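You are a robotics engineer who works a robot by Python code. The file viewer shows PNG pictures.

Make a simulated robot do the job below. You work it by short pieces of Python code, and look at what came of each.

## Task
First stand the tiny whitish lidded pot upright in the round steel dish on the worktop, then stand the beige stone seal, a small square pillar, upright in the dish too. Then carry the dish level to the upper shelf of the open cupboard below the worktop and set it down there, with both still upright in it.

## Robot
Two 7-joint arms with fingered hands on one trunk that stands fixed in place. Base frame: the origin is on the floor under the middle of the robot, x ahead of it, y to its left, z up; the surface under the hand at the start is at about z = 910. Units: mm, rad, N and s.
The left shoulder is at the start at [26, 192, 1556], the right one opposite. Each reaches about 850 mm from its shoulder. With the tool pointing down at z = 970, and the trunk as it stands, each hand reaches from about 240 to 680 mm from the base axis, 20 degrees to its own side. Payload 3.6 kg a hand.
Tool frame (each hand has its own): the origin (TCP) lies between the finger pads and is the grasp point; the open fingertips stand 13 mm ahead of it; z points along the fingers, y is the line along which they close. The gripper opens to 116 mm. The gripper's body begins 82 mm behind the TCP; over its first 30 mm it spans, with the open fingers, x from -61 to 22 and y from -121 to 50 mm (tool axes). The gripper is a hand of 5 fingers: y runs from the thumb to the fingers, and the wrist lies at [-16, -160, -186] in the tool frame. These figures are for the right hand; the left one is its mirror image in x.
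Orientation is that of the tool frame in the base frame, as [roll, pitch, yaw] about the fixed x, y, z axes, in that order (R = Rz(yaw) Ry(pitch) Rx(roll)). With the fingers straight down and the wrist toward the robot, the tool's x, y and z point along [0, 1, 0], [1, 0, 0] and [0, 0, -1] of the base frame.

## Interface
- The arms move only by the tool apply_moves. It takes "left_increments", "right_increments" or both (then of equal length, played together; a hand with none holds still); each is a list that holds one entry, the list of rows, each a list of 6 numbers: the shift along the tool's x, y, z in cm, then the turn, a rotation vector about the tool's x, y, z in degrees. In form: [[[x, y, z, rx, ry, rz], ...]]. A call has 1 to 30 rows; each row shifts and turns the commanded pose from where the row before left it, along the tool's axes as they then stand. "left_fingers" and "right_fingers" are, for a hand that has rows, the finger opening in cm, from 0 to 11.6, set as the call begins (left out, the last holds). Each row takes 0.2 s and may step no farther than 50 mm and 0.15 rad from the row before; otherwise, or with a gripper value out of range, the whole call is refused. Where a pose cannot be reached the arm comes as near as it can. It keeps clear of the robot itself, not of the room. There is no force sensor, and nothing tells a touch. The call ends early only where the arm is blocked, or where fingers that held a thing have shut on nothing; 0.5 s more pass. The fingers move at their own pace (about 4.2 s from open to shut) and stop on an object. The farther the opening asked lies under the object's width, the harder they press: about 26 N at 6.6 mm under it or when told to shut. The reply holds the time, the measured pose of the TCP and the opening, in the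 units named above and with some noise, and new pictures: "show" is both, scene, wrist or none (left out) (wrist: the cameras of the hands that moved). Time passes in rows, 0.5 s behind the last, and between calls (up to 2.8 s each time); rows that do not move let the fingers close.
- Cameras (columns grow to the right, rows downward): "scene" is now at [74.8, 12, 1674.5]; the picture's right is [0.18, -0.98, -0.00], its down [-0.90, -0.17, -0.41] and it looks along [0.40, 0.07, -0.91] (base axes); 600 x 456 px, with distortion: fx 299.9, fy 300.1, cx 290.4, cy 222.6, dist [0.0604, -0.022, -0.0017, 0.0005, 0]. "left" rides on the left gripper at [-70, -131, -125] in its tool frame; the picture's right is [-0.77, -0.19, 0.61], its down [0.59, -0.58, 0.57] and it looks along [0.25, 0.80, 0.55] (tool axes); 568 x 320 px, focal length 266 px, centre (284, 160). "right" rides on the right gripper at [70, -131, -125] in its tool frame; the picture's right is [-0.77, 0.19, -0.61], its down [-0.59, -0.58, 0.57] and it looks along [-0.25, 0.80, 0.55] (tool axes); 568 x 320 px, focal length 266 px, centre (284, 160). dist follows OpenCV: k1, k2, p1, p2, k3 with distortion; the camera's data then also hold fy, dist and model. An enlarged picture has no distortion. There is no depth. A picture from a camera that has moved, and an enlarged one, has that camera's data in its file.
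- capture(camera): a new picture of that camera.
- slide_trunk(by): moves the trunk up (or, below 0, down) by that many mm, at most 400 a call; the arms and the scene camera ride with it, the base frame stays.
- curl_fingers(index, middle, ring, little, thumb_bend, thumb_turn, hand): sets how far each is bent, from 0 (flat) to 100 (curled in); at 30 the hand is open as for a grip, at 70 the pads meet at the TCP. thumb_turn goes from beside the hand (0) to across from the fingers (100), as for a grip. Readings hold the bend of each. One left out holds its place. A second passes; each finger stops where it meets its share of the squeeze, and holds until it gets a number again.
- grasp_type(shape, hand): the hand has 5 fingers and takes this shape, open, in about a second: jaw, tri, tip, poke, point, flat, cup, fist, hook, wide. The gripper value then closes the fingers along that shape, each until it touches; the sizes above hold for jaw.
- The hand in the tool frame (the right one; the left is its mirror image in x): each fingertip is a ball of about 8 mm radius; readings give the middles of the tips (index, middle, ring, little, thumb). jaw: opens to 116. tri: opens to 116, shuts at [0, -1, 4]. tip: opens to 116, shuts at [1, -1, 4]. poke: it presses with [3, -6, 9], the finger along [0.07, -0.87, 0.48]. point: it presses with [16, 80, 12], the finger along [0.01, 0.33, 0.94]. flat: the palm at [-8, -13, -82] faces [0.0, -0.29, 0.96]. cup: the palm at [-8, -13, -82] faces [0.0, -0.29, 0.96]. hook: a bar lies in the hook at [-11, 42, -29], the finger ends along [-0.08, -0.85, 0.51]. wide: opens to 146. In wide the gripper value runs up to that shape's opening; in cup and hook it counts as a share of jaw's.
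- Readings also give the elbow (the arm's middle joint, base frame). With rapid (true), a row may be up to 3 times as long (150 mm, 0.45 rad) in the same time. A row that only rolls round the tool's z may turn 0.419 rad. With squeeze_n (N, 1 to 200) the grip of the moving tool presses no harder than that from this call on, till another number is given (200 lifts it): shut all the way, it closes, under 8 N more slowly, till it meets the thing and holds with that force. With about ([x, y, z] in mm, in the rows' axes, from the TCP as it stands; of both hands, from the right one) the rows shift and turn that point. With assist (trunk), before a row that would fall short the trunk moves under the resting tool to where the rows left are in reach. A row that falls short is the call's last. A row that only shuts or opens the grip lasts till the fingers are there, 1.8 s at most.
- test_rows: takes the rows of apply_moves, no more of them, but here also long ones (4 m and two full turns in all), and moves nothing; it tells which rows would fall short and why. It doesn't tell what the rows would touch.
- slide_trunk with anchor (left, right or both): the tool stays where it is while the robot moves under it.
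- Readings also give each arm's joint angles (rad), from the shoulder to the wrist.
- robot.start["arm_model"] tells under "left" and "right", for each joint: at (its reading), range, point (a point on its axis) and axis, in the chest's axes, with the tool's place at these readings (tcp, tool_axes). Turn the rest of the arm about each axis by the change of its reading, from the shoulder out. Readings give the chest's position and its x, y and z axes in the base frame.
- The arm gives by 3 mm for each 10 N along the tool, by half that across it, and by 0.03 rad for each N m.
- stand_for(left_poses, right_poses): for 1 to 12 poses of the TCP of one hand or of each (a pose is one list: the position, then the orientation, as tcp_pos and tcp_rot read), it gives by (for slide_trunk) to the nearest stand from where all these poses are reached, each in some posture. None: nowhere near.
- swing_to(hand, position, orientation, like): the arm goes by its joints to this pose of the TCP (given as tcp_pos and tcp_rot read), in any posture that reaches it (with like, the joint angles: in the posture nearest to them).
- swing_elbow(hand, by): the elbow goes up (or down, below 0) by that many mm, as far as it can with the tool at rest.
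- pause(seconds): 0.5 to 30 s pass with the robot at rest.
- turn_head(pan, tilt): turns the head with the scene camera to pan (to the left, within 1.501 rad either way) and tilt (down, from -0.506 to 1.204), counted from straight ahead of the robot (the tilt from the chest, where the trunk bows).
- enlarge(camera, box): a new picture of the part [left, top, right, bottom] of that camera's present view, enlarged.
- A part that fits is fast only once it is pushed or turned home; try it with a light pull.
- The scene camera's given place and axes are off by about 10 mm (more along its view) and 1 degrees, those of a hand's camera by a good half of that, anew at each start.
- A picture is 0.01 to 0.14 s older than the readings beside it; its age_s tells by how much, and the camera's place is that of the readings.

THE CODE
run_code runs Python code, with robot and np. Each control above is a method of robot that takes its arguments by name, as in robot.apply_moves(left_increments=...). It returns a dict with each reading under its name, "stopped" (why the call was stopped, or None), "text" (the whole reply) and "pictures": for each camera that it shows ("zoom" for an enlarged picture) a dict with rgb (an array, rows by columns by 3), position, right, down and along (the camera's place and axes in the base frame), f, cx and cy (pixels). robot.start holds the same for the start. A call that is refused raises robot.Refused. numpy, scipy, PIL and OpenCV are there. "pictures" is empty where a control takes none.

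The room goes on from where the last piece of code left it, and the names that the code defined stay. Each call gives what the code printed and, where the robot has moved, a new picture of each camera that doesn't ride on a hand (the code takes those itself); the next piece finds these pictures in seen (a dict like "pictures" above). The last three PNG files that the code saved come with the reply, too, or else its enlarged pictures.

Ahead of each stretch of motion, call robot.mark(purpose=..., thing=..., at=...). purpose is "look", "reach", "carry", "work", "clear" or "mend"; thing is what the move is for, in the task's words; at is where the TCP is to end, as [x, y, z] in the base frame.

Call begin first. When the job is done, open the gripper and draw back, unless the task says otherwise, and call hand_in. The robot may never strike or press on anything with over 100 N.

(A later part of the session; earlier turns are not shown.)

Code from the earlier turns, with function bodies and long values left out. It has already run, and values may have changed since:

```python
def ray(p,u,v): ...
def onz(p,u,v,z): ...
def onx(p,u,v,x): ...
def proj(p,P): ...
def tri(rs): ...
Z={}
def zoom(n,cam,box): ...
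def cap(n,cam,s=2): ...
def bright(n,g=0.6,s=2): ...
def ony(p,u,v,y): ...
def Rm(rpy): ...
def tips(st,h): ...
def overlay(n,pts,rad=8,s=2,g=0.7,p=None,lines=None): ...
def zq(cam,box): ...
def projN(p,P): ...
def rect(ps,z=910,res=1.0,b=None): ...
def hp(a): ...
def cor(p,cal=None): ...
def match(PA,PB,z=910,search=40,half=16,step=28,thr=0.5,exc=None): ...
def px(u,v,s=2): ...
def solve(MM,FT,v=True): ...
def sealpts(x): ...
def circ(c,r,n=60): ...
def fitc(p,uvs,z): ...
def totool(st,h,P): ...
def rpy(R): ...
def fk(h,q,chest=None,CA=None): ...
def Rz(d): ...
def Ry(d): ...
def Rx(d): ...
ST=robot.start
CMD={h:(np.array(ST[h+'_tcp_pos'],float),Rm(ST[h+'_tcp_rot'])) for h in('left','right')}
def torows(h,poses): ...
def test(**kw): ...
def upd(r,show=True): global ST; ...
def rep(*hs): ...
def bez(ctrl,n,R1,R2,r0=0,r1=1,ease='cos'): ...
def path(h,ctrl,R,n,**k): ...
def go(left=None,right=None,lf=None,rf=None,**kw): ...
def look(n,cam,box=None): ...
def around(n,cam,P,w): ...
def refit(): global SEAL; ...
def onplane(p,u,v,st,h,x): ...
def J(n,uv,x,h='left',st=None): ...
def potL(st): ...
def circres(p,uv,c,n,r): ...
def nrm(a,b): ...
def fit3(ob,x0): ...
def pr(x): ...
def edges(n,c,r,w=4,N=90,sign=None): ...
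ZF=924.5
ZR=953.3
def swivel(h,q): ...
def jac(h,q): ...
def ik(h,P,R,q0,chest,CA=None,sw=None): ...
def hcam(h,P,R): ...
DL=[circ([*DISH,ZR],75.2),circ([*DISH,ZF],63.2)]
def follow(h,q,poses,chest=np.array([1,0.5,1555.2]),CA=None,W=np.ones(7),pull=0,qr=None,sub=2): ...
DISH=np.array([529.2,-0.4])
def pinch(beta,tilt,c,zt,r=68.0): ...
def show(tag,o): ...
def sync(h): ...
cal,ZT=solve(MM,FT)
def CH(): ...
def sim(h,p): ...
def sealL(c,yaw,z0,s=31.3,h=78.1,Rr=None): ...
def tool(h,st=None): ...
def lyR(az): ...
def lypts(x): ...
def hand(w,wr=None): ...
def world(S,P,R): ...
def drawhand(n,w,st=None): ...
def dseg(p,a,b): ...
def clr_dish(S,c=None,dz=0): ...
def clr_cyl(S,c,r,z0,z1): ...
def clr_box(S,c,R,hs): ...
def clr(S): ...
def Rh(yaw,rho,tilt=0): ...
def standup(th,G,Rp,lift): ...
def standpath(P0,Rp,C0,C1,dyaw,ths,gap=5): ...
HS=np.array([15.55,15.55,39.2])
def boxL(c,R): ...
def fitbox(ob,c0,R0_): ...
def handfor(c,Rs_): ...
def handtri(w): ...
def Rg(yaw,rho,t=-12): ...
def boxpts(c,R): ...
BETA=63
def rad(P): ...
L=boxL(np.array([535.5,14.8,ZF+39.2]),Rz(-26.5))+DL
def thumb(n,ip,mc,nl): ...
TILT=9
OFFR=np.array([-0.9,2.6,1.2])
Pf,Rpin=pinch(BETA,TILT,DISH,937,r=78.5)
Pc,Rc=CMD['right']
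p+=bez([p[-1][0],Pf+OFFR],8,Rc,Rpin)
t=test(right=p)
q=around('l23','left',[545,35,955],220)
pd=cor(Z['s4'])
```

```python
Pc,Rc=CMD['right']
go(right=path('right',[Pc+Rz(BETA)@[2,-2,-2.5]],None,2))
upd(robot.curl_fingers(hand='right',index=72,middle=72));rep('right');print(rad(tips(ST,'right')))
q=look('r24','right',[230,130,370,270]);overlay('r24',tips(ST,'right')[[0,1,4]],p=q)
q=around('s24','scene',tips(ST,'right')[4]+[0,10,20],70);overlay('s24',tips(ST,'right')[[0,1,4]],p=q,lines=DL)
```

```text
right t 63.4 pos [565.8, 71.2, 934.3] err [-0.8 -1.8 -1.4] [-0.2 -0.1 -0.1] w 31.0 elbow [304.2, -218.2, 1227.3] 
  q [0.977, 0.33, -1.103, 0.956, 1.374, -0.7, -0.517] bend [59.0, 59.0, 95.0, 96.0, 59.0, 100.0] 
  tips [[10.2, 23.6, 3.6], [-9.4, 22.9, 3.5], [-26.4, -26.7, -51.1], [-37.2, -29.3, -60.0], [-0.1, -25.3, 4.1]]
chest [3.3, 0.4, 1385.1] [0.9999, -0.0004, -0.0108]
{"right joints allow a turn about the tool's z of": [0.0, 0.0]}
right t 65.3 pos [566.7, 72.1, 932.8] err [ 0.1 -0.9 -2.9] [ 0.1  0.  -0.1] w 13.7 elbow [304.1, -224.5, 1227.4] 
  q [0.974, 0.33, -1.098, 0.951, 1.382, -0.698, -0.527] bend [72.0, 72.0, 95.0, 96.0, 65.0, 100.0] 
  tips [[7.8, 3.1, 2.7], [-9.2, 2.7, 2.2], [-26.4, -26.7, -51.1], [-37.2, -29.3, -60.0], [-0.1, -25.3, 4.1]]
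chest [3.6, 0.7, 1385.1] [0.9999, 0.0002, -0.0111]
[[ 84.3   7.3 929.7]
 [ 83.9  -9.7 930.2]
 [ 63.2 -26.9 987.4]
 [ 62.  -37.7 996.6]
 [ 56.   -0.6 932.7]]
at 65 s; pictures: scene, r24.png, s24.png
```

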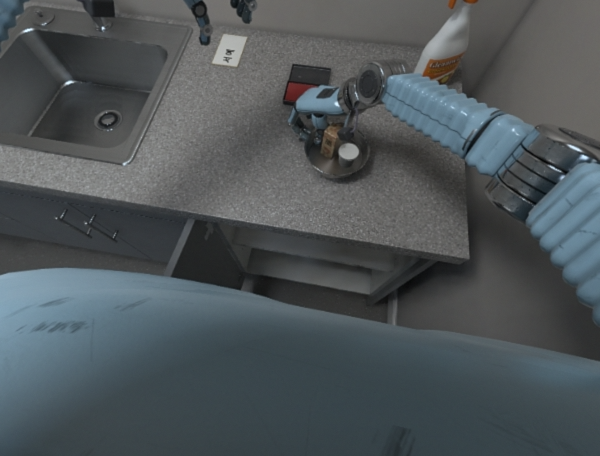

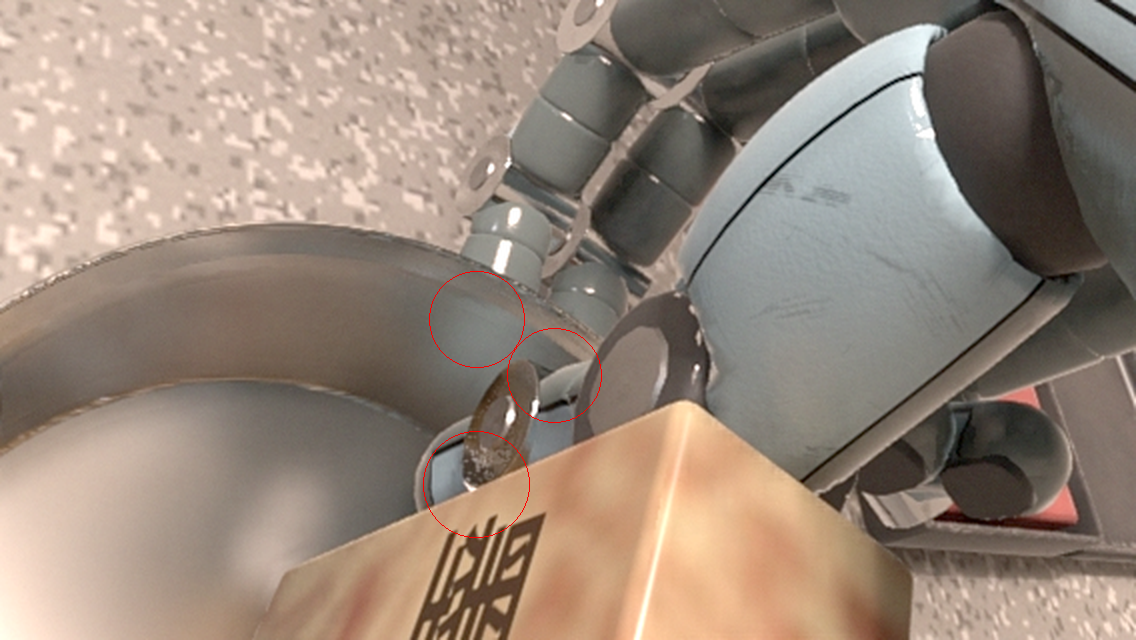

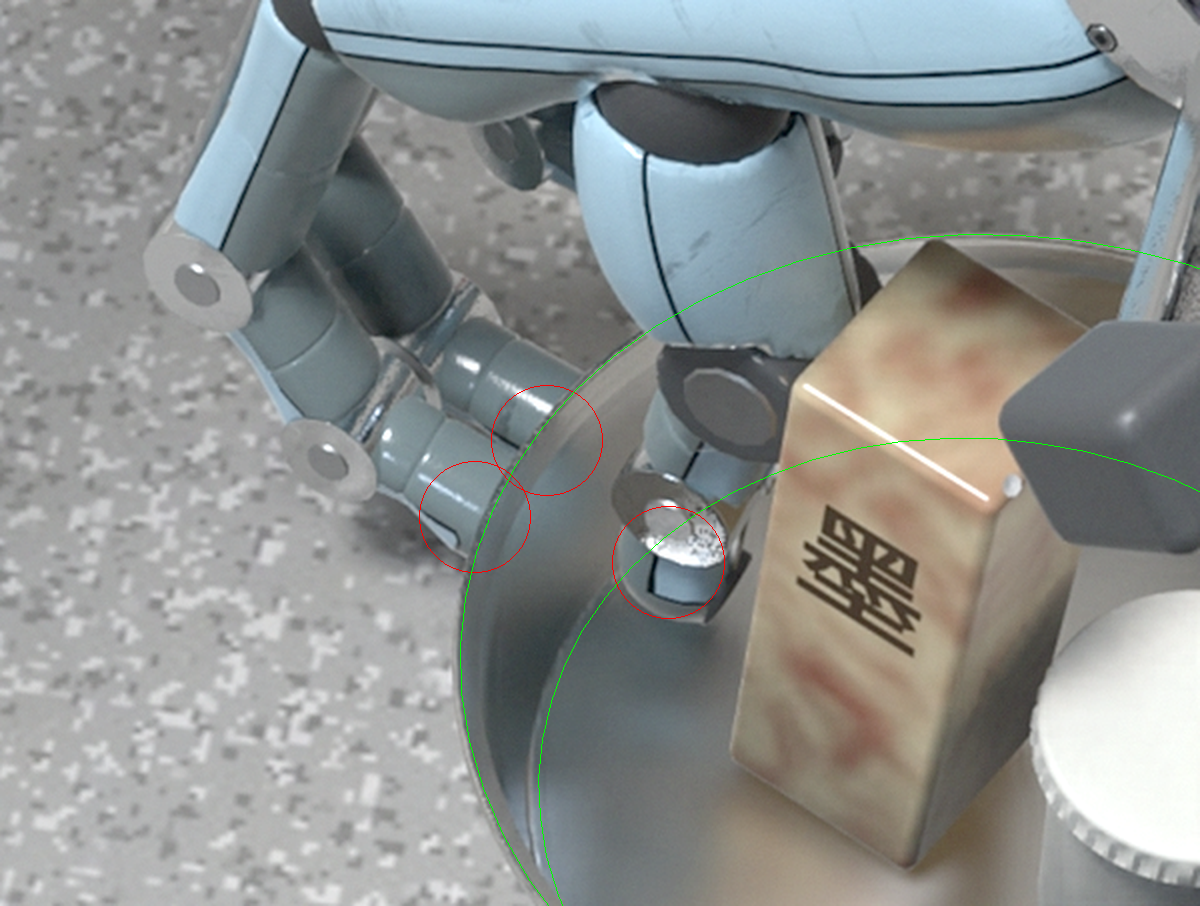

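```python
thumb('s24',(672,523),(728,400),(728,585))
print('mDIP',onplane(cor(Z['s22']),*px(492,345),Z['s22']['st'],'right',-9.5),'iDIP',onplane(cor(Z['s22']),*px(410,440),Z['s22']['st'],'right',9))
c1,c2,c3,c4=[cor(Z['cup%d'%i]) for i in (1,2,3,4)]
for z in (505,520,535):
    a,b,c_,d=onz(c1,*px(607,343),z),onz(c2,*px(500,342),z),onz(c3,*px(669,427),z),onz(c4,*px(457,375),z);print(z,a,b,a[1]-b[1],c_,d,c_[1]-d[1])
print('panel foot',onz(c4,*px(248,697),0),onz(c4,*px(210,691),0),'top corner',onz(c4,*px(1132,262),ZT))
Pc,Rc=CMD['right'];P,R=tool('right');OFFR=np.array([0.5,1.5,1.4]);cs=np.array([535.5,14.8,ZF+39.2])
for beta in (125,140):
    Pa,Ra=pinch(75,20,DISH,968,r=80);pa=path('right',[Pa+OFFR],Ra,8)
    Pb,Rb=pinch(beta,34,DISH,939,r=68.5);Pm=pinch(105,30,DISH,985,r=85)[0]
    pb=bez([Pa+OFFR,Pm,Pb+OFFR+Rz(beta)@[10,0,50],Pb+OFFR+Rz(beta)@[8,0,30],Pb+OFFR],18,Ra,Rb,r1=.65)
    o=sim('right',pa+pb);show('regrip %d'%beta,o);print(test(right=pa+pb)['text'])
    print(np.array([clr(world(handtri(16),a-OFFR,b))[[0,2]] for a,b in pb]).T,min(clr_box(world(handtri(16),a-OFFR,b),cs,Rz(-26.5),HS) for a,b in pb))
    Pl,Rl_=pinch(beta,46,DISH,950,r=68.5);o2=follow('right',o[-1][0],bez([Pb,Pl],6,Rb,Rl_),*CH());show('lift',o2)
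    for y0,yw_ in ((-40,110),(-80,110)):
        P1,R1=pinch(yw_,46,(228,y0),965);show('gap',follow('right',o2[-1][0],bez([Pl,P1],20,Rl_,R1),*CH()))
```

```text
s24 tip [-25.3   4.1] IP [-35.1 -18. ] MCP [-50.1 -52.1] nail [-35.9   2.9] ang tip -24.0 ang nail 2.0
mDIP [-9.5 29.7 -7.6] iDIP [ 9.  27.4 -8.9]
505 [403.7 302.3 505. ] [ 403.9 -265.3  505. ] 567.5761705998459 [404.7 304.5 505. ] [ 404.6 -266.2  505. ] 570.6709885059518
520 [399.5 298.7 520. ] [ 399.7 -261.7  520. ] 560.3930381928606 [399.8 300.3 520. ] [ 399.7 -262.   520. ] 562.2426264534918
535 [395.3 295.1 535. ] [ 395.5 -258.1  535. ] 553.2099057858752 [395. 296. 535.] [ 394.9 -257.8  535. ] 553.8142644010316
panel foot [ 370.3 -306.7    0. ] [ 369.7 -286.5    0. ] top corner [ 327.2 -300.8  912.2]
regrip 125 elbow ymin -220.0 end [ 325.9 -154.3 1268.8] wrist [ 520.    43.1 1184.4] q [1.18, 0.17, -1.28, 0.84, 1.48, -1.25, -1.36] q4 0.79 0.95 maxstep 0.1
every row is in reach
right fingertips at the last pose, as now bent (base frame): [[483.0, 52.0, 936.0], [498.0, 62.0, 936.0], [508.0, 76.0, 997.0], [515.0, 85.0, 1005.0], [504.0, 37.0, 950.0]]
[[10.8 10.4  9.7  9.1  8.8  8.9  9.5 10.1 10.2  8.3  4.1  1.7  3.6  4.3
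   4.7  4.9  5.   5. ]
 [37.8 38.4 39.3 40.6 42.2 43.9 45.6 46.9 47.  44.4 38.1 30.5 23.4 17.3
  12.3  8.7  6.4  5.7]] 14.364085895329143
lift elbow ymin -155.0 end [ 329.5 -140.9 1281.6] wrist [ 490.1   83.7 1194.6] q [1.24, 0.14, -1.39, 0.94, 1.34, -1.28, -1.14] q4 0.85 0.94 maxstep 0.06
gap elbow ymin -224.0 end [ 308.1 -221.1 1234.3] wrist [ 212.2   50.8 1209.6] q [1.04, 0.34, -1.57, 2.11, 0.95, -1.51, 0.07] q4 0.95 2.11 maxstep 0.09
gap elbow ymin -263.0 end [ 301.6 -263.  1237.5] wrist [ 212.2   10.8 1209.6] q [1.0, 0.47, -1.58, 2.21, 0.92, -1.5, 0.05] q4 0.95 2.21 maxstep 0.1
regrip 140 elbow ymin -220.0 end [ 326.8 -169.3 1267.6] wrist [ 509.5   39.2 1184.4] q [1.16, 0.21, -1.3, 0.94, 1.48, -1.3, -1.56] q4 0.78 1.02 maxstep 0.13
every row is in reach
right fingertips at the last pose, as now bent (base frame): [[471.0, 38.0, 936.0], [483.0, 52.0, 936.0], [489.0, 68.0, 997.0], [494.0, 78.0, 1005.0], [495.0, 29.0, 950.0]]
[[10.8 10.2  9.4  8.4  7.7  7.3  7.4  7.8  7.8  6.9  4.4  1.4  2.3  4.1
   4.6  4.9  5.   5. ]
 [37.8 38.5 39.6 41.  42.6 44.3 45.8 46.9 47.  45.5 41.2 34.  26.1 19.1
  13.3  9.1  6.6  5.7]] 12.882859489577438
lift elbow ymin -172.0 end [ 331.9 -169.3 1279.4] wrist [ 469.6   70.7 1194.6] q [1.21, 0.23, -1.4, 1.12, 1.31, -1.29, -1.3] q4 0.96 1.12 maxstep 0.07
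gap elbow ymin -228.0 end [ 300.1 -224.6 1222.2] wrist [ 212.2   50.8 1209.6] q [0.99, 0.34, -1.54, 2.11, 0.93, -1.55, 0.04] q4 1.13 2.11 maxstep 0.1
gap elbow ymin -267.0 end [ 293.2 -266.5 1225.7] wrist [ 212.2   10.8 1209.6] q [0.95, 0.47, -1.54, 2.21, 0.9, -1.54, 0.01] q4 1.13 2.21 maxstep 0.1
at 65 s; pictures: scene
```

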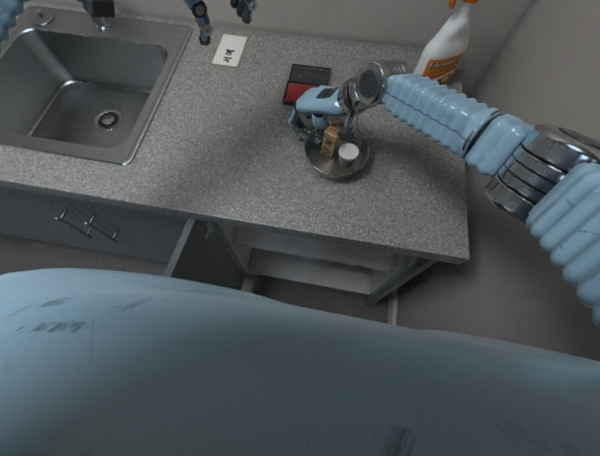

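```python
def selfmove(h,q,sw):
    q=np.array(q,float);P,R,_,_=fk(h,q)
    for i in range(400):
        s=swivel(h,q)[0]
        if abs(s-sw)<0.7:break
        n=np.linalg.svd(jac(h,q))[2][-1];d=swivel(h,q+0.01*n)[0]-s
        q=q+0.015*n*np.sign(d*(sw-s));q=follow(h,q,[(P,R)],np.zeros(3))[0][0]
    return q
def dpose(beta,c,zfoot,tilt=46):return pinch(beta,tilt,c,zfoot+24,r=68)
def trunk(by):
    b=np.interp(-by,[0,170,300,400,500,600],[0,.6,2,4,8,14]);return np.array([b*5.5,0,1555+by]),Ry(b)
beta=135
Pb,Rb=pinch(beta,34,DISH,939,r=68.5)
pb=bez([Pa+OFFR,Pm,Pb+OFFR+Rz(beta)@[8,0,50],Pb+OFFR+Rz(beta)@[6,0,30],Pb+OFFR],18,Ra,Rb,r1=.65)
qb=sim('right',pa+pb)[-1][0];print(swivel('right',qb))
for sw in (20,40,55):
    q=selfmove('right',qb,sw);print('sw',sw,np.round(q,2).tolist(),fk('right',q,*CH())[2][3])
    A=dpose(beta,DISH,930);o=follow('right',q,bez([Pb,A[0]],6,Rb,A[1]),*CH())
    for y0,yw_ in ((-60,110),(-60,135)):
        B=dpose(yw_,(230,y0),932);o1=follow('right',o[-1][0],bez([A[0],B[0]],15,A[1],B[1]),*CH());show('  gap',o1)
        C=dpose(yw_,(230,y0),640);o2=follow('right',o1[-1][0],bez([B[0],C[0]],15,B[1],C[1]),*CH());show('  down',o2)
        D=dpose(150,(320,y0),535);o3=follow('right',o2[-1][0],bez([C[0]-[0,0,100],D[0]],8,C[1],D[1]),*trunk(-270));show('  fwd',o3)
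        qq=o3[-1][0];o4=[]
        for by in np.linspace(-270,-540,10):o4+=follow('right',qq,[D],*trunk(by));qq=o4[-1][0]
        show('  trunk',o4)
        E=dpose(150,(495,y0),530);o5=follow('right',qq,bez([D[0],E[0]],8,D[1],E[1]),*trunk(-540));show('  in',o5)
```

```text
(np.float64(79.69863422120704), np.float64(104.75745503248773), np.float64(565.0811249648068))
sw 20 [0.86, -0.09, -0.41, 0.89, 0.57, -1.68, -1.73] [ 270.  -116.4 1193.6]
  gap elbow ymin -174.0 end [  53.5 -173.7 1073.6] wrist [ 214.1   30.9 1200.6] q [0.05, 0.01, -0.87, 2.12, 0.08, -2.11, -0.99] q4 1.08 2.12 maxstep 0.11
  down elbow ymin -196.0 end [  67.9 -153.5 1077.1] wrist [214.1  30.9 908.6] q [0.1, -0.05, -0.9, 0.96, 0.08, -1.03, -1.03] q4 0.96 2.11 maxstep 0.13
  fwd elbow ymin -184.0 end [ 115.4 -184.3  982.6] wrist [249.5  -0.6 803.6] q [0.26, 0.07, -1.06, 0.94, 0.31, -1.0, -1.67] q4 0.94 0.98 maxstep 0.12
  trunk elbow ymin -257.0 end [ 135.6 -248.8  707.8] wrist [249.5  -0.6 803.6] q [0.3, 0.28, -0.96, 2.19, 0.3, -2.0, -1.43] q4 0.94 2.19 maxstep 0.21
  in elbow ymin -248.0 end [ 244.6 -220.3  742.7] wrist [424.5  -0.6 798.6] q [0.64, 0.22, -0.69, 1.69, 0.51, -1.86, -1.68] q4 1.69 2.17 maxstep 0.1
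  gap elbow ymin -212.0 end [  51.3 -211.8 1073.5] wrist [ 177.2   15.7 1200.6] q [0.05, 0.14, -0.99, 2.23, 0.17, -2.12, -1.26] q4 1.08 2.23 maxstep 0.13
  down elbow ymin -235.0 end [  53.1 -187.6 1073.1] wrist [177.2  15.7 908.6] q [0.06, 0.07, -1.06, 1.1, 0.12, -1.06, -1.34] q4 1.1 2.22 maxstep 0.12
  fwd elbow ymin -189.0 end [ 115.6 -184.4  982.6] wrist [249.5  -0.6 803.6] q [0.26, 0.07, -1.06, 0.94, 0.31, -1.0, -1.66] q4 0.94 1.11 maxstep 0.06
  trunk elbow ymin -257.0 end [ 136.1 -249.1  707.9] wrist [249.5  -0.6 803.6] q [0.3, 0.28, -0.96, 2.19, 0.3, -2.0, -1.43] q4 0.94 2.19 maxstep 0.21
  in elbow ymin -248.0 end [ 244.9 -220.7  743. ] wrist [424.5  -0.6 798.6] q [0.64, 0.22, -0.7, 1.69, 0.51, -1.86, -1.67] q4 1.69 2.17 maxstep 0.1
sw 40 [0.94, 0.04, -0.7, 0.9, 0.88, -1.57, -1.61] [ 289.6 -141.5 1210.1]
  gap elbow ymin -224.0 end [ 130.8 -223.8 1091.2] wrist [ 214.2   30.9 1200.6] q [0.3, 0.2, -1.04, 2.13, 0.41, -2.02, -0.61] q4 1.08 2.13 maxstep 0.11
  down elbow ymin -239.0 end [ 105.5 -173.4 1082.5] wrist [214.1  30.9 908.6] q [0.24, 0.04, -1.19, 0.97, 0.29, -1.0, -0.82] q4 0.97 2.12 maxstep 0.13
  fwd elbow ymin -195.0 end [ 152.8 -195.1  994.8] wrist [249.5  -0.6 803.6] q [0.4, 0.13, -1.36, 0.95, 0.52, -0.93, -1.47] q4 0.95 0.98 maxstep 0.13
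  trunk elbow ymin -286.0 end [ 221.  -282.4  743.9] wrist [249.5  -0.6 803.6] q [0.58, 0.44, -1.19, 2.19, 0.57, -1.85, -1.09] q4 0.95 2.19 maxstep 0.21
  in elbow ymin -282.0 end [ 297.2 -260.3  788.5] wrist [424.5  -0.6 798.6] q [0.83, 0.41, -0.97, 1.7, 0.8, -1.67, -1.43] q4 1.7 2.18 maxstep 0.1
  gap elbow ymin -251.0 end [ 134.5 -251.1 1096.8] wrist [ 177.2   15.7 1200.6] q [0.32, 0.3, -1.17, 2.24, 0.47, -2.01, -0.89] q4 1.09 2.24 maxstep 0.13
  down elbow ymin -267.0 end [  98.2 -203.5 1080.4] wrist [177.2  15.7 908.6] q [0.22, 0.14, -1.33, 1.11, 0.31, -1.02, -1.12] q4 1.11 2.23 maxstep 0.12
  fwd elbow ymin -205.0 end [ 151.6 -195.   994.4] wrist [249.5  -0.6 803.6] q [0.4, 0.12, -1.35, 0.95, 0.51, -0.94, -1.48] q4 0.95 1.12 maxstep 0.07
  trunk elbow ymin -285.0 end [ 218.2 -281.7  742.4] wrist [249.5  -0.6 803.6] q [0.57, 0.43, -1.18, 2.19, 0.56, -1.86, -1.1] q4 0.95 2.19 maxstep 0.21
  in elbow ymin -282.0 end [ 295.5 -259.4  786.8] wrist [424.5  -0.6 798.6] q [0.83, 0.41, -0.96, 1.7, 0.79, -1.68, -1.44] q4 1.7 2.18 maxstep 0.1
sw 55 [1.01, 0.11, -0.92, 0.9, 1.11, -1.47, -1.55] [ 304.6 -155.2 1229. ]
  gap elbow ymin -249.0 end [ 197.7 -248.6 1127. ] wrist [ 214.2   30.8 1200.6] q [0.53, 0.32, -1.21, 2.13, 0.64, -1.88, -0.34] q4 1.09 2.13 maxstep 0.11
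  down elbow ymin -256.0 end [ 137.4 -179.5 1092. ] wrist [214.2  30.9 908.6] q [0.36, 0.07, -1.42, 0.97, 0.45, -0.95, -0.66] q4 0.97 2.12 maxstep 0.13
  fwd elbow ymin -194.0 end [ 181.9 -194.  1008. ] wrist [249.5  -0.6 803.6] q [0.52, 0.14, -1.59, 0.95, 0.67, -0.86, -1.33] q4 0.95 0.99 maxstep 0.13
  trunk elbow ymin -289.0 end [ 286.  -287.3  788.6] wrist [249.5  -0.6 803.6] q [0.82, 0.51, -1.4, 2.2, 0.72, -1.68, -0.85] q4 0.95 2.2 maxstep 0.21
  in elbow ymin -290.0 end [ 336.8 -273.8  836.8] wrist [424.5  -0.6 798.6] q [1.02, 0.52, -1.22, 1.71, 0.98, -1.49, -1.28] q4 1.71 2.19 maxstep 0.1
  gap elbow ymin -265.0 end [ 202.2 -264.9 1134.1] wrist [ 177.2   15.6 1200.6] q [0.56, 0.38, -1.34, 2.24, 0.66, -1.86, -0.63] q4 1.09 2.24 maxstep 0.13
  down elbow ymin -274.0 end [ 134.1 -205.  1090.9] wrist [177.2  15.7 908.6] q [0.36, 0.15, -1.55, 1.11, 0.44, -0.96, -0.95] q4 1.11 2.24 maxstep 0.12
  fwd elbow ymin -207.0 end [ 179.6 -194.4 1006.8] wrist [249.5  -0.6 803.6] q [0.51, 0.14, -1.57, 0.95, 0.66, -0.86, -1.34] q4 0.95 1.12 maxstep 0.08
  trunk elbow ymin -289.0 end [ 280.9 -287.7  784.5] wrist [249.5  -0.6 803.6] q [0.8, 0.51, -1.39, 2.2, 0.71, -1.69, -0.87] q4 0.95 2.2 maxstep 0.21
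  in elbow ymin -290.0 end [ 333.7 -273.3  832.6] wrist [424.5  -0.6 798.6] q [1.01, 0.51, -1.2, 1.71, 0.97, -1.5, -1.29] q4 1.71 2.19 maxstep 0.1
at 65 s; pictures: none, as the robot has not moved
```

```python
BETA0=63;BETA=135
Pb,Rb=pinch(BETA,34,DISH,939,r=68.5)
robot.mark(purpose='mend',thing='round steel dish',at=[float(v) for v in Pb])
pa=[]
for b_,t_,r_,z_ in ((63,10,81.5,935),(63,12,82,937),(63.5,14,82.5,941),(65,15.5,83.5,947),(67,17,84.5,954),(70,18.5,85,961),(73,19.5,85,966),(75,20,85,969)):
    a,b=pinch(b_,t_,DISH,z_,r_);pa.append((a+OFFR,b))
pb=[];n=18
for i in range(1,n+1):
    u=i/n;e=lambda a,b:(1-np.cos(np.pi*np.clip((u-a)/(b-a),0,1)))/2
    z_=969+9*e(0,.4)-39*e(.5,1);r_=85-9*e(0,.55)-7.5*np.clip((958-z_)/19,0,1)
    a,b=pinch(75+60*e(0,.7),20+14*e(0.1,.7),DISH,z_,r_);pb.append((a+OFFR,b))
t=test(right=pa+pb);print(t['text']);assert 'every row' in t['text']
print(np.array([[clr_dish(world(handtri(15),a-OFFR,b)[k]) for k in (slice(0,32),slice(32,44))] for a,b in pb]).T,min(clr_box(world(handtri(15),a-OFFR,b),cs,Rz(-26.5),HS) for a,b in pb))
rows=np.array(torows('right',pa+pb));print(np.linalg.norm(rows[:,3:],axis=1).max());show('',sim('right',pa+pb))
go(right=pa)
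q=around('s25','scene',[535,25,960],100);overlay('s25',tips(ST,'right')[[0,1,4]],p=q,lines=L)
```

```text
every row is in reach
right fingertips at the last pose, as now bent (base frame): [[475.0, 43.0, 936.0], [487.0, 56.0, 936.0], [495.0, 71.0, 997.0], [501.0, 81.0, 1005.0], [498.0, 32.0, 950.0]]
[[15.5 15.3 14.9 14.4 13.8 12.9 11.8 10.6  9.6  8.2  5.7  3.4  3.5  5.8
   5.3  4.9  4.7  4.6]
 [10.6 11.9 14.  16.6 19.2 21.4 22.9 23.9 24.6 24.  21.2 16.9 12.   8.6
   7.5  7.6  7.7  7.8]] 17.931222447869633
7.711400425543945
 elbow ymin -217.0 end [ 326.4 -164.3 1267.6] wrist [ 512.9   40.8 1184.4] q [1.17, 0.2, -1.29, 0.91, 1.48, -1.28, -1.49] q4 0.85 1.01 maxstep 0.1
right t 67.8 pos [550.9, 83.7, 970.4] err [-0.8  0.5  0. ] [0.2 0.  0. ] w 13.8 elbow [326.8, -186.0, 1266.7] 
  q [1.131, 0.253, -1.124, 0.866, 1.435, -0.97, -0.637] bend [72.0, 72.0, 95.0, 96.0, 65.0, 100.0] 
  tips [[7.8, 3.1, 2.7], [-9.2, 2.7, 2.2], [-26.4, -26.7, -51.1], [-37.2, -29.3, -60.0], [-0.1, -25.3, 4.1]]
chest [3.7, 0.8, 1385.1] [0.9999, 0.0, -0.0111]
{"right joints allow a turn about the tool's z of": [1.745, -0.175]}
at 68 s; pictures: scene, s25.png
```

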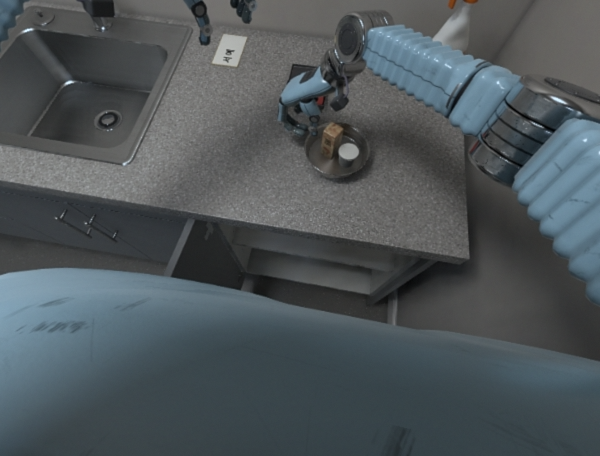

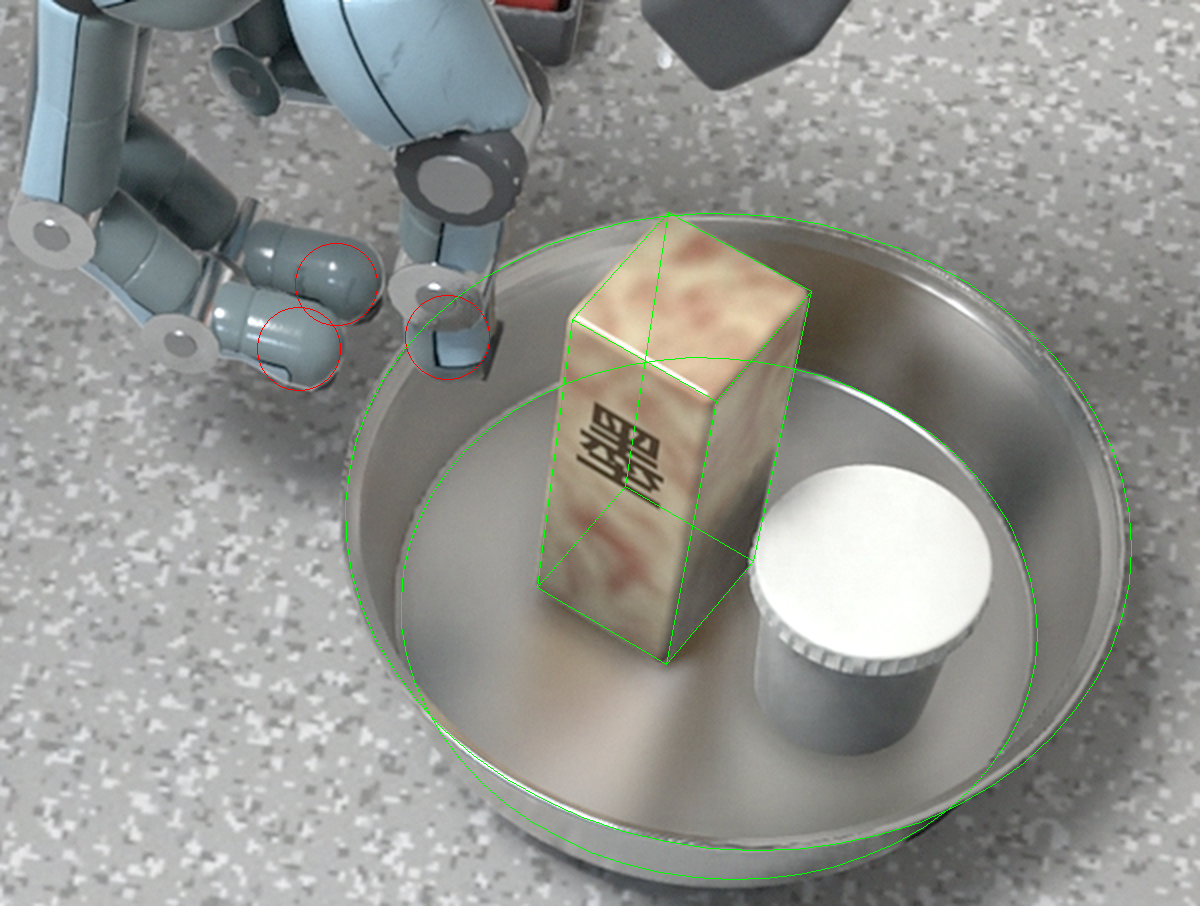

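```python
DISH=np.array([529.4,0.1]);OFFR=np.array([0.5,0.5,0.7])
pb=[];n=18
for i in range(1,n+1):
    u=i/n;e=lambda a,b:(1-np.cos(np.pi*np.clip((u-a)/(b-a),0,1)))/2
    z_=969.5+8.5*e(0,.4)-39*e(.5,1);r_=85-8.5*e(0,.55)-7.5*np.clip((958-z_)/19,0,1)
    a,b=pinch(75+60*e(0,.7),20+14*e(0.1,.7),DISH,z_,r_);pb.append((a+OFFR,b))
go(right=pb,rf=16);print(ST['right_shape'],rad(tips(ST,'right')))
DL=[circ([*DISH,ZR],75.2),circ([*DISH,ZF],63.2)]
q=look('r26','right',[150,130,400,320]);overlay('r26',tips(ST,'right')[[0,1,4]],p=q,lines=DL)
q=around('s26','scene',[505,25,955],110);overlay('s26',tips(ST,'right')[[0,1,4]],p=q,lines=DL)
q=around('l26','left',[505,25,955],220);overlay('l26',tips(ST,'right')[[0,1,4]],p=q,lines=DL)
```

```text
right t 71.9 pos [480.6, 49.0, 938.8] err [-0.5 -0.4 -0.9] [-0.2  0.2 -0.2] w 14.6 elbow [323.3, -165.9, 1265.1] 
  q [1.159, 0.194, -1.279, 0.906, 1.468, -1.29, -1.489] bend [64.0, 64.0, 95.0, 96.0, 65.0, 100.0] 
  tips [[10.0, 15.9, 5.0], [-8.9, 16.9, 5.0], [-26.4, -26.7, -51.1], [-37.2, -29.3, -60.0], [-0.2, -15.0, 4.0]]
chest [3.7, 0.8, 1385.2] [0.9999, 0.0, -0.0111]
{"right joints allow a turn about the tool's z of": [2.269, -0.175]}
tri [[  79.5   10.   925.8]
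 [  80.3   -8.9  925.2]
 [  75.5  -26.7  996. ]
 [  78.3  -37.6 1004.8]
 [  54.4   -0.2  943.9]]
at 72 s; pictures: scene, r26.png, s26.png, l26.png
```

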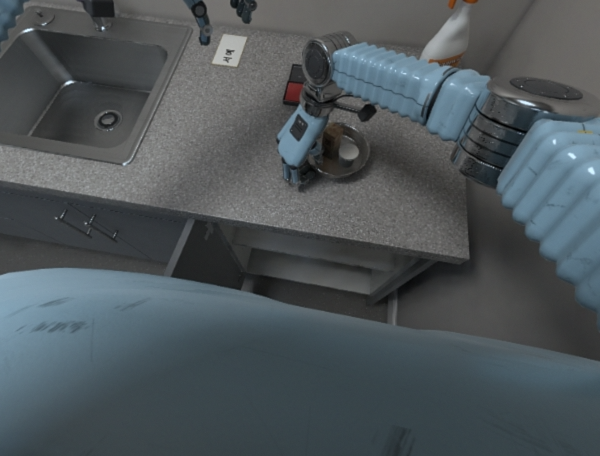

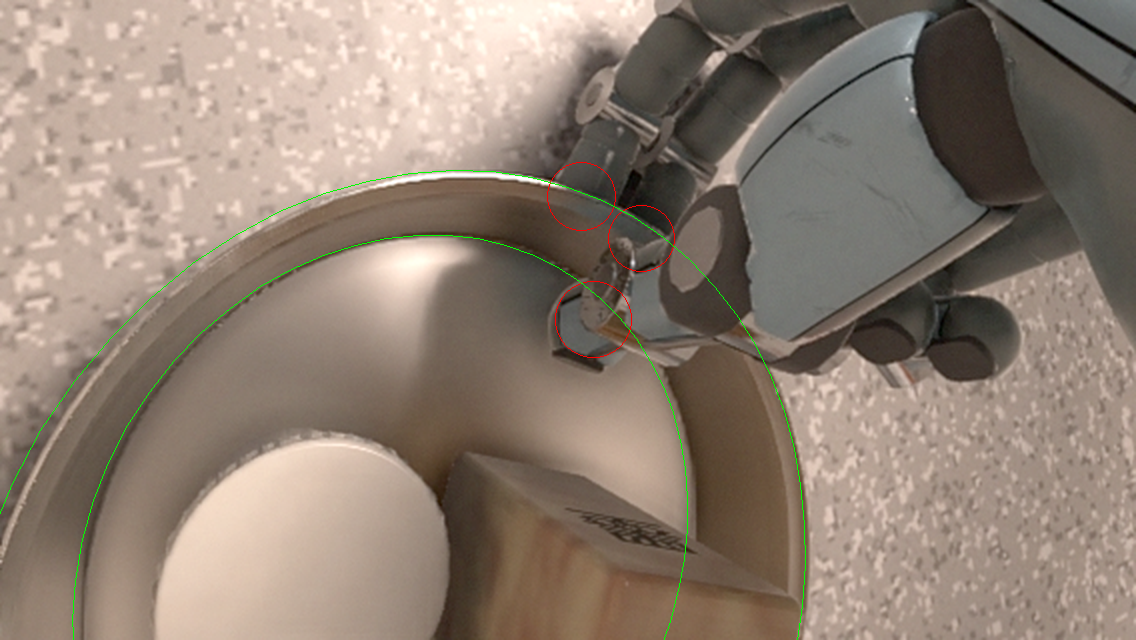

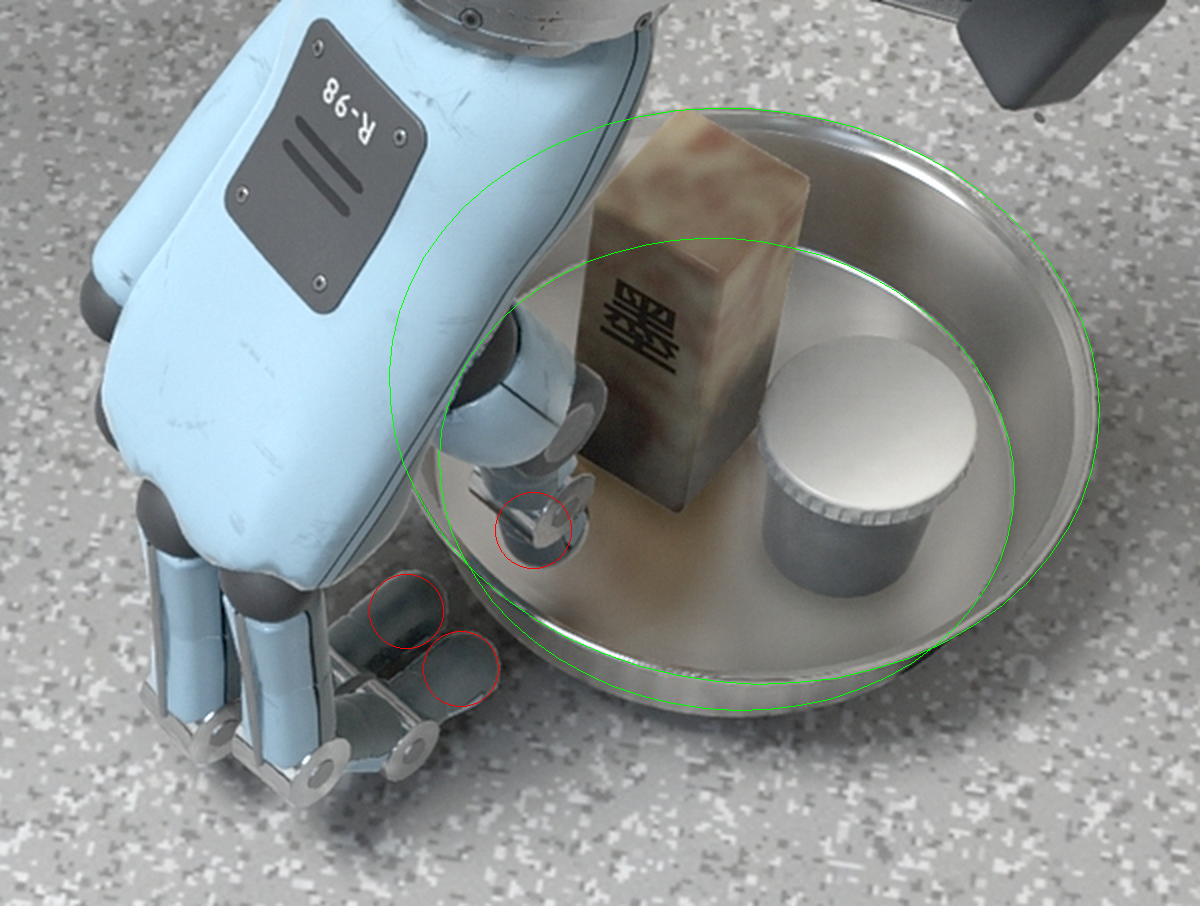

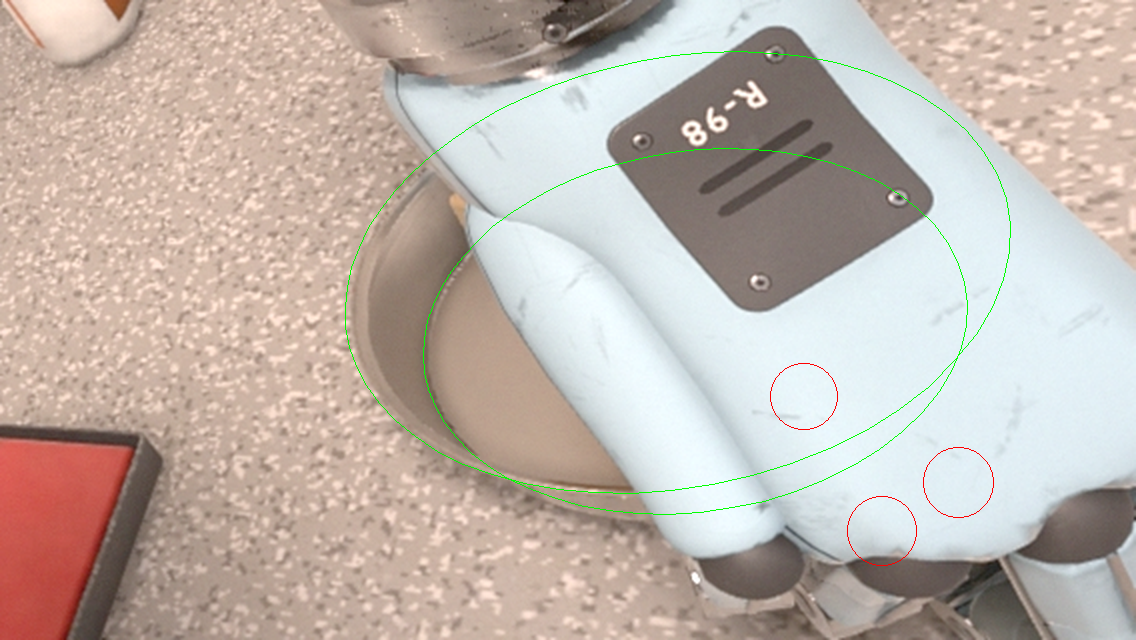

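```python
Pc,Rc=CMD['right'];Pq=Pc+[0,0,-2]+Rz(BETA)@[-0.5,0,0]
robot.mark(purpose='reach',thing='round steel dish',at=[float(v) for v in Pq])
go(right=path('right',[Pq],None,3)+[(Pq,Rc)]*2,rf=0,squeeze_n=12)
SEALD=np.array([535.7,15.2,ZF+39.2])-np.r_[DISH,ZT];POTD=np.array([516.5,-27.4,ZF+39])-np.r_[DISH,ZT]
def dishL(c,R):
    Ls=[circ([0,0,ZR-ZT],75.2),circ([0,0,ZF-ZT],63.2),circ(POTD,22.1)]+[np.array(l) for l in boxL(SEALD,Rz(-26.5))]
    return [c+l@R.T for l in Ls]
D0=(np.r_[DISH,ZT],np.eye(3))
def views(k,D,w=110):
    q=look('r%d'%k,'right',[150,130,400,320]);overlay('r%d'%k,[],p=q,lines=dishL(*D))
    q=around('s%d'%k,'scene',D[0]+[-12,12,40],w);overlay('s%d'%k,[],p=q,lines=dishL(*D))
views(27,D0);print(rad(tips(ST,'right')))
```

```text
right t 74.1 pos [480.4, 48.0, 937.9] err [-1.1 -1.   0.2] [-0.1  0.2 -0.2] w 9.6 elbow [322.5, -163.1, 1263.9] 
  q [1.157, 0.19, -1.278, 0.892, 1.47, -1.288, -1.501] bend [71.0, 70.0, 100.0, 100.0, 63.0, 100.0] 
  tips [[7.9, 5.0, 3.9], [-9.7, 6.7, 4.9], [-25.8, -26.6, -64.0], [-37.7, -27.1, -71.5], [0.2, -9.4, 3.4]]
chest [3.2, 1.0, 1385.2] [0.9999, 0.0, -0.0108]
{"right joints allow a turn about the tool's z of": [2.269, -0.175]}
[[  70.5    8.7  931.9]
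 [  71.3   -8.9  930.1]
 [  82.1  -25.3 1005.7]
 [  85.8  -37.3 1012.2]
 [  58.8    1.   940.3]]
at 74 s; pictures: scene, r27.png, s27.png
```

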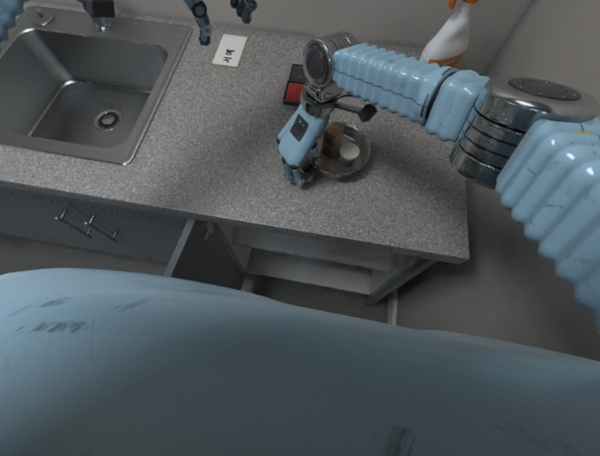

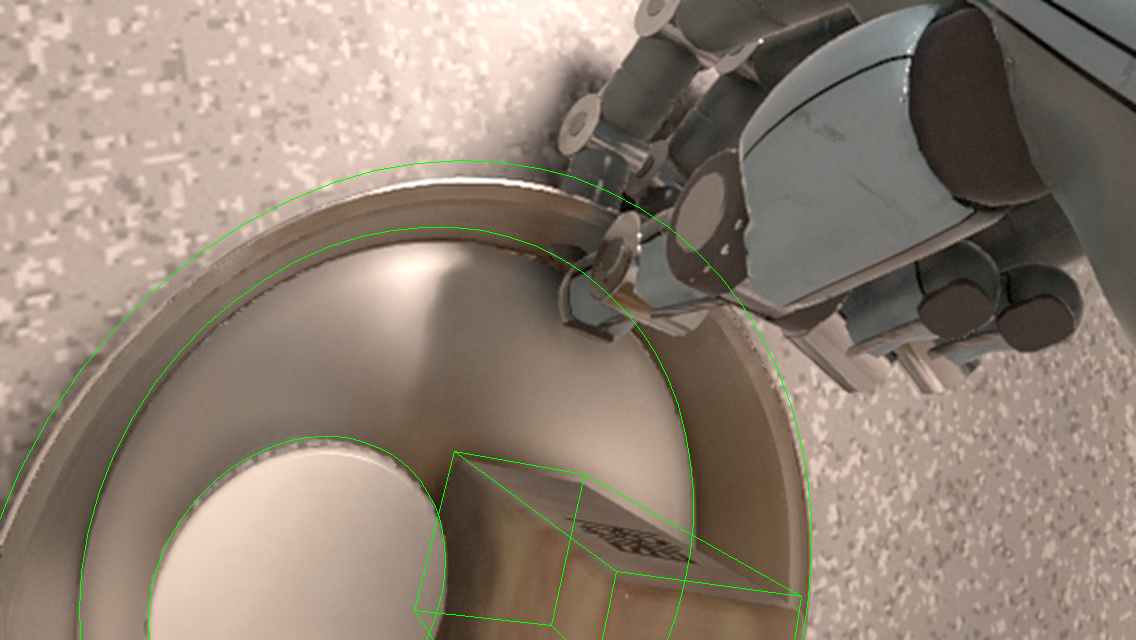

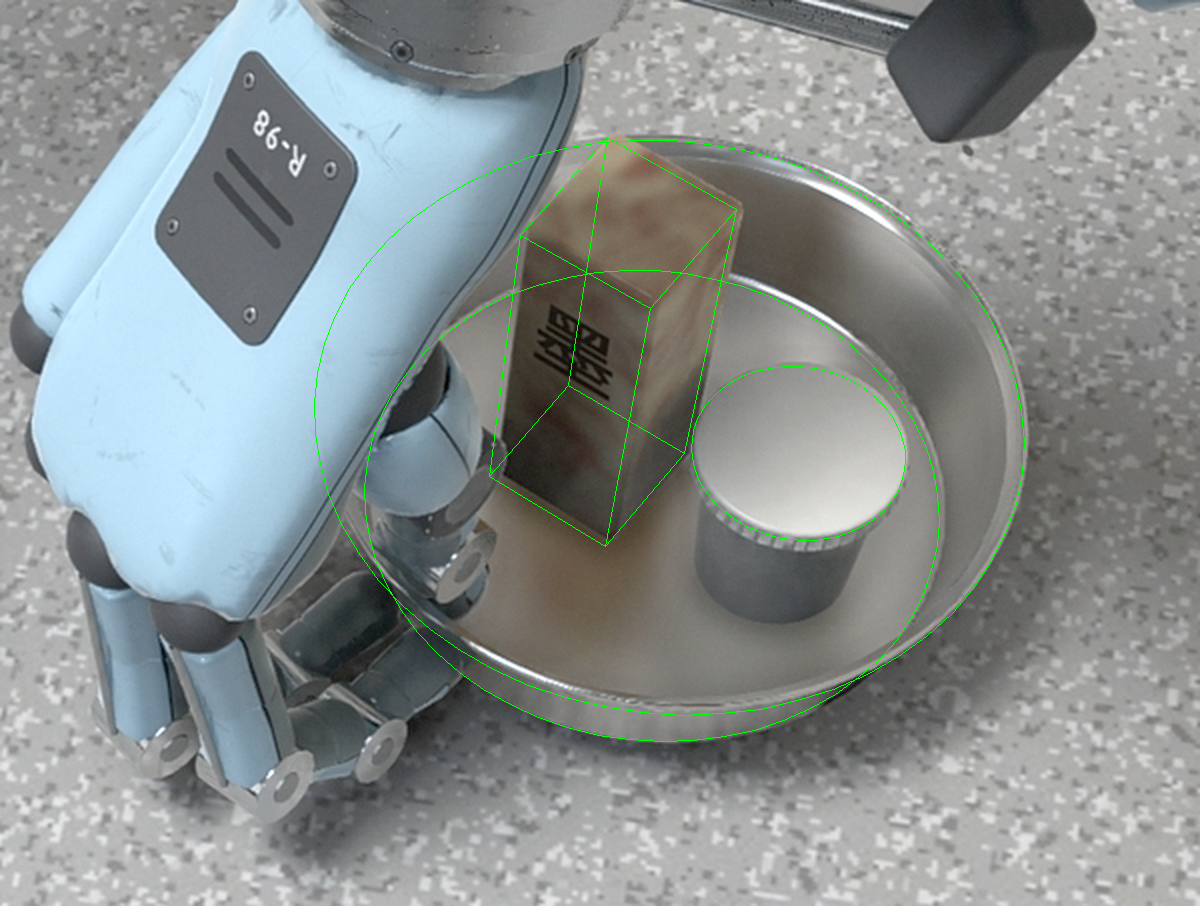

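```python
thumb('r26',(608,286),(695,247),(577,361));thumb('r27',(612,259),(699,210),(588,331))
go(right=[(Pq,Rc)]*2,rf=0,squeeze_n=200)
views(28,D0);print(rad(tips(ST,'right')))
q=look('r28b','right',[250,160,350,250]);overlay('r28b',[],p=q,g=.5)
```

```text
r26 tip [-15.   4.] IP [-26.  -16.8] MCP [-40.  -47.5] nail [-25.1   5.9] ang tip -28.0 ang nail -2.0
r27 tip [-9.4  3.4] IP [-21.6 -16.8] MCP [-34.6 -47.6] nail [-20.9   3.6] ang tip -31.0 ang nail -2.0
right t 74.8 pos [481.0, 47.6, 936.3] err [-0.5 -1.4 -1.4] [ 0.1  0.3 -0.2] w 0.0 elbow [323.6, -162.4, 1263.0] 
  q [1.157, 0.19, -1.276, 0.888, 1.473, -1.288, -1.506] bend [71.0, 70.0, 100.0, 100.0, 69.0, 100.0] 
  tips [[10.1, 4.2, 4.5], [-9.7, 6.7, 4.9], [-25.9, -25.1, -65.0], [-38.1, -27.6, -71.8], [-1.2, -7.9, 2.7]]
chest [3.2, 0.8, 1385.2] [0.9999, -0.0001, -0.0107]
{"right joints allow a turn about the tool's z of": [2.269, -0.175]}
[[  68.8   10.8  930.3]
 [  70.6   -9.   928.5]
 [  82.9  -25.5 1004.2]
 [  84.6  -37.7 1011.2]
 [  59.7   -0.5  938.4]]
at 75 s; pictures: scene, r28.png, s28.png, r28b.png
```

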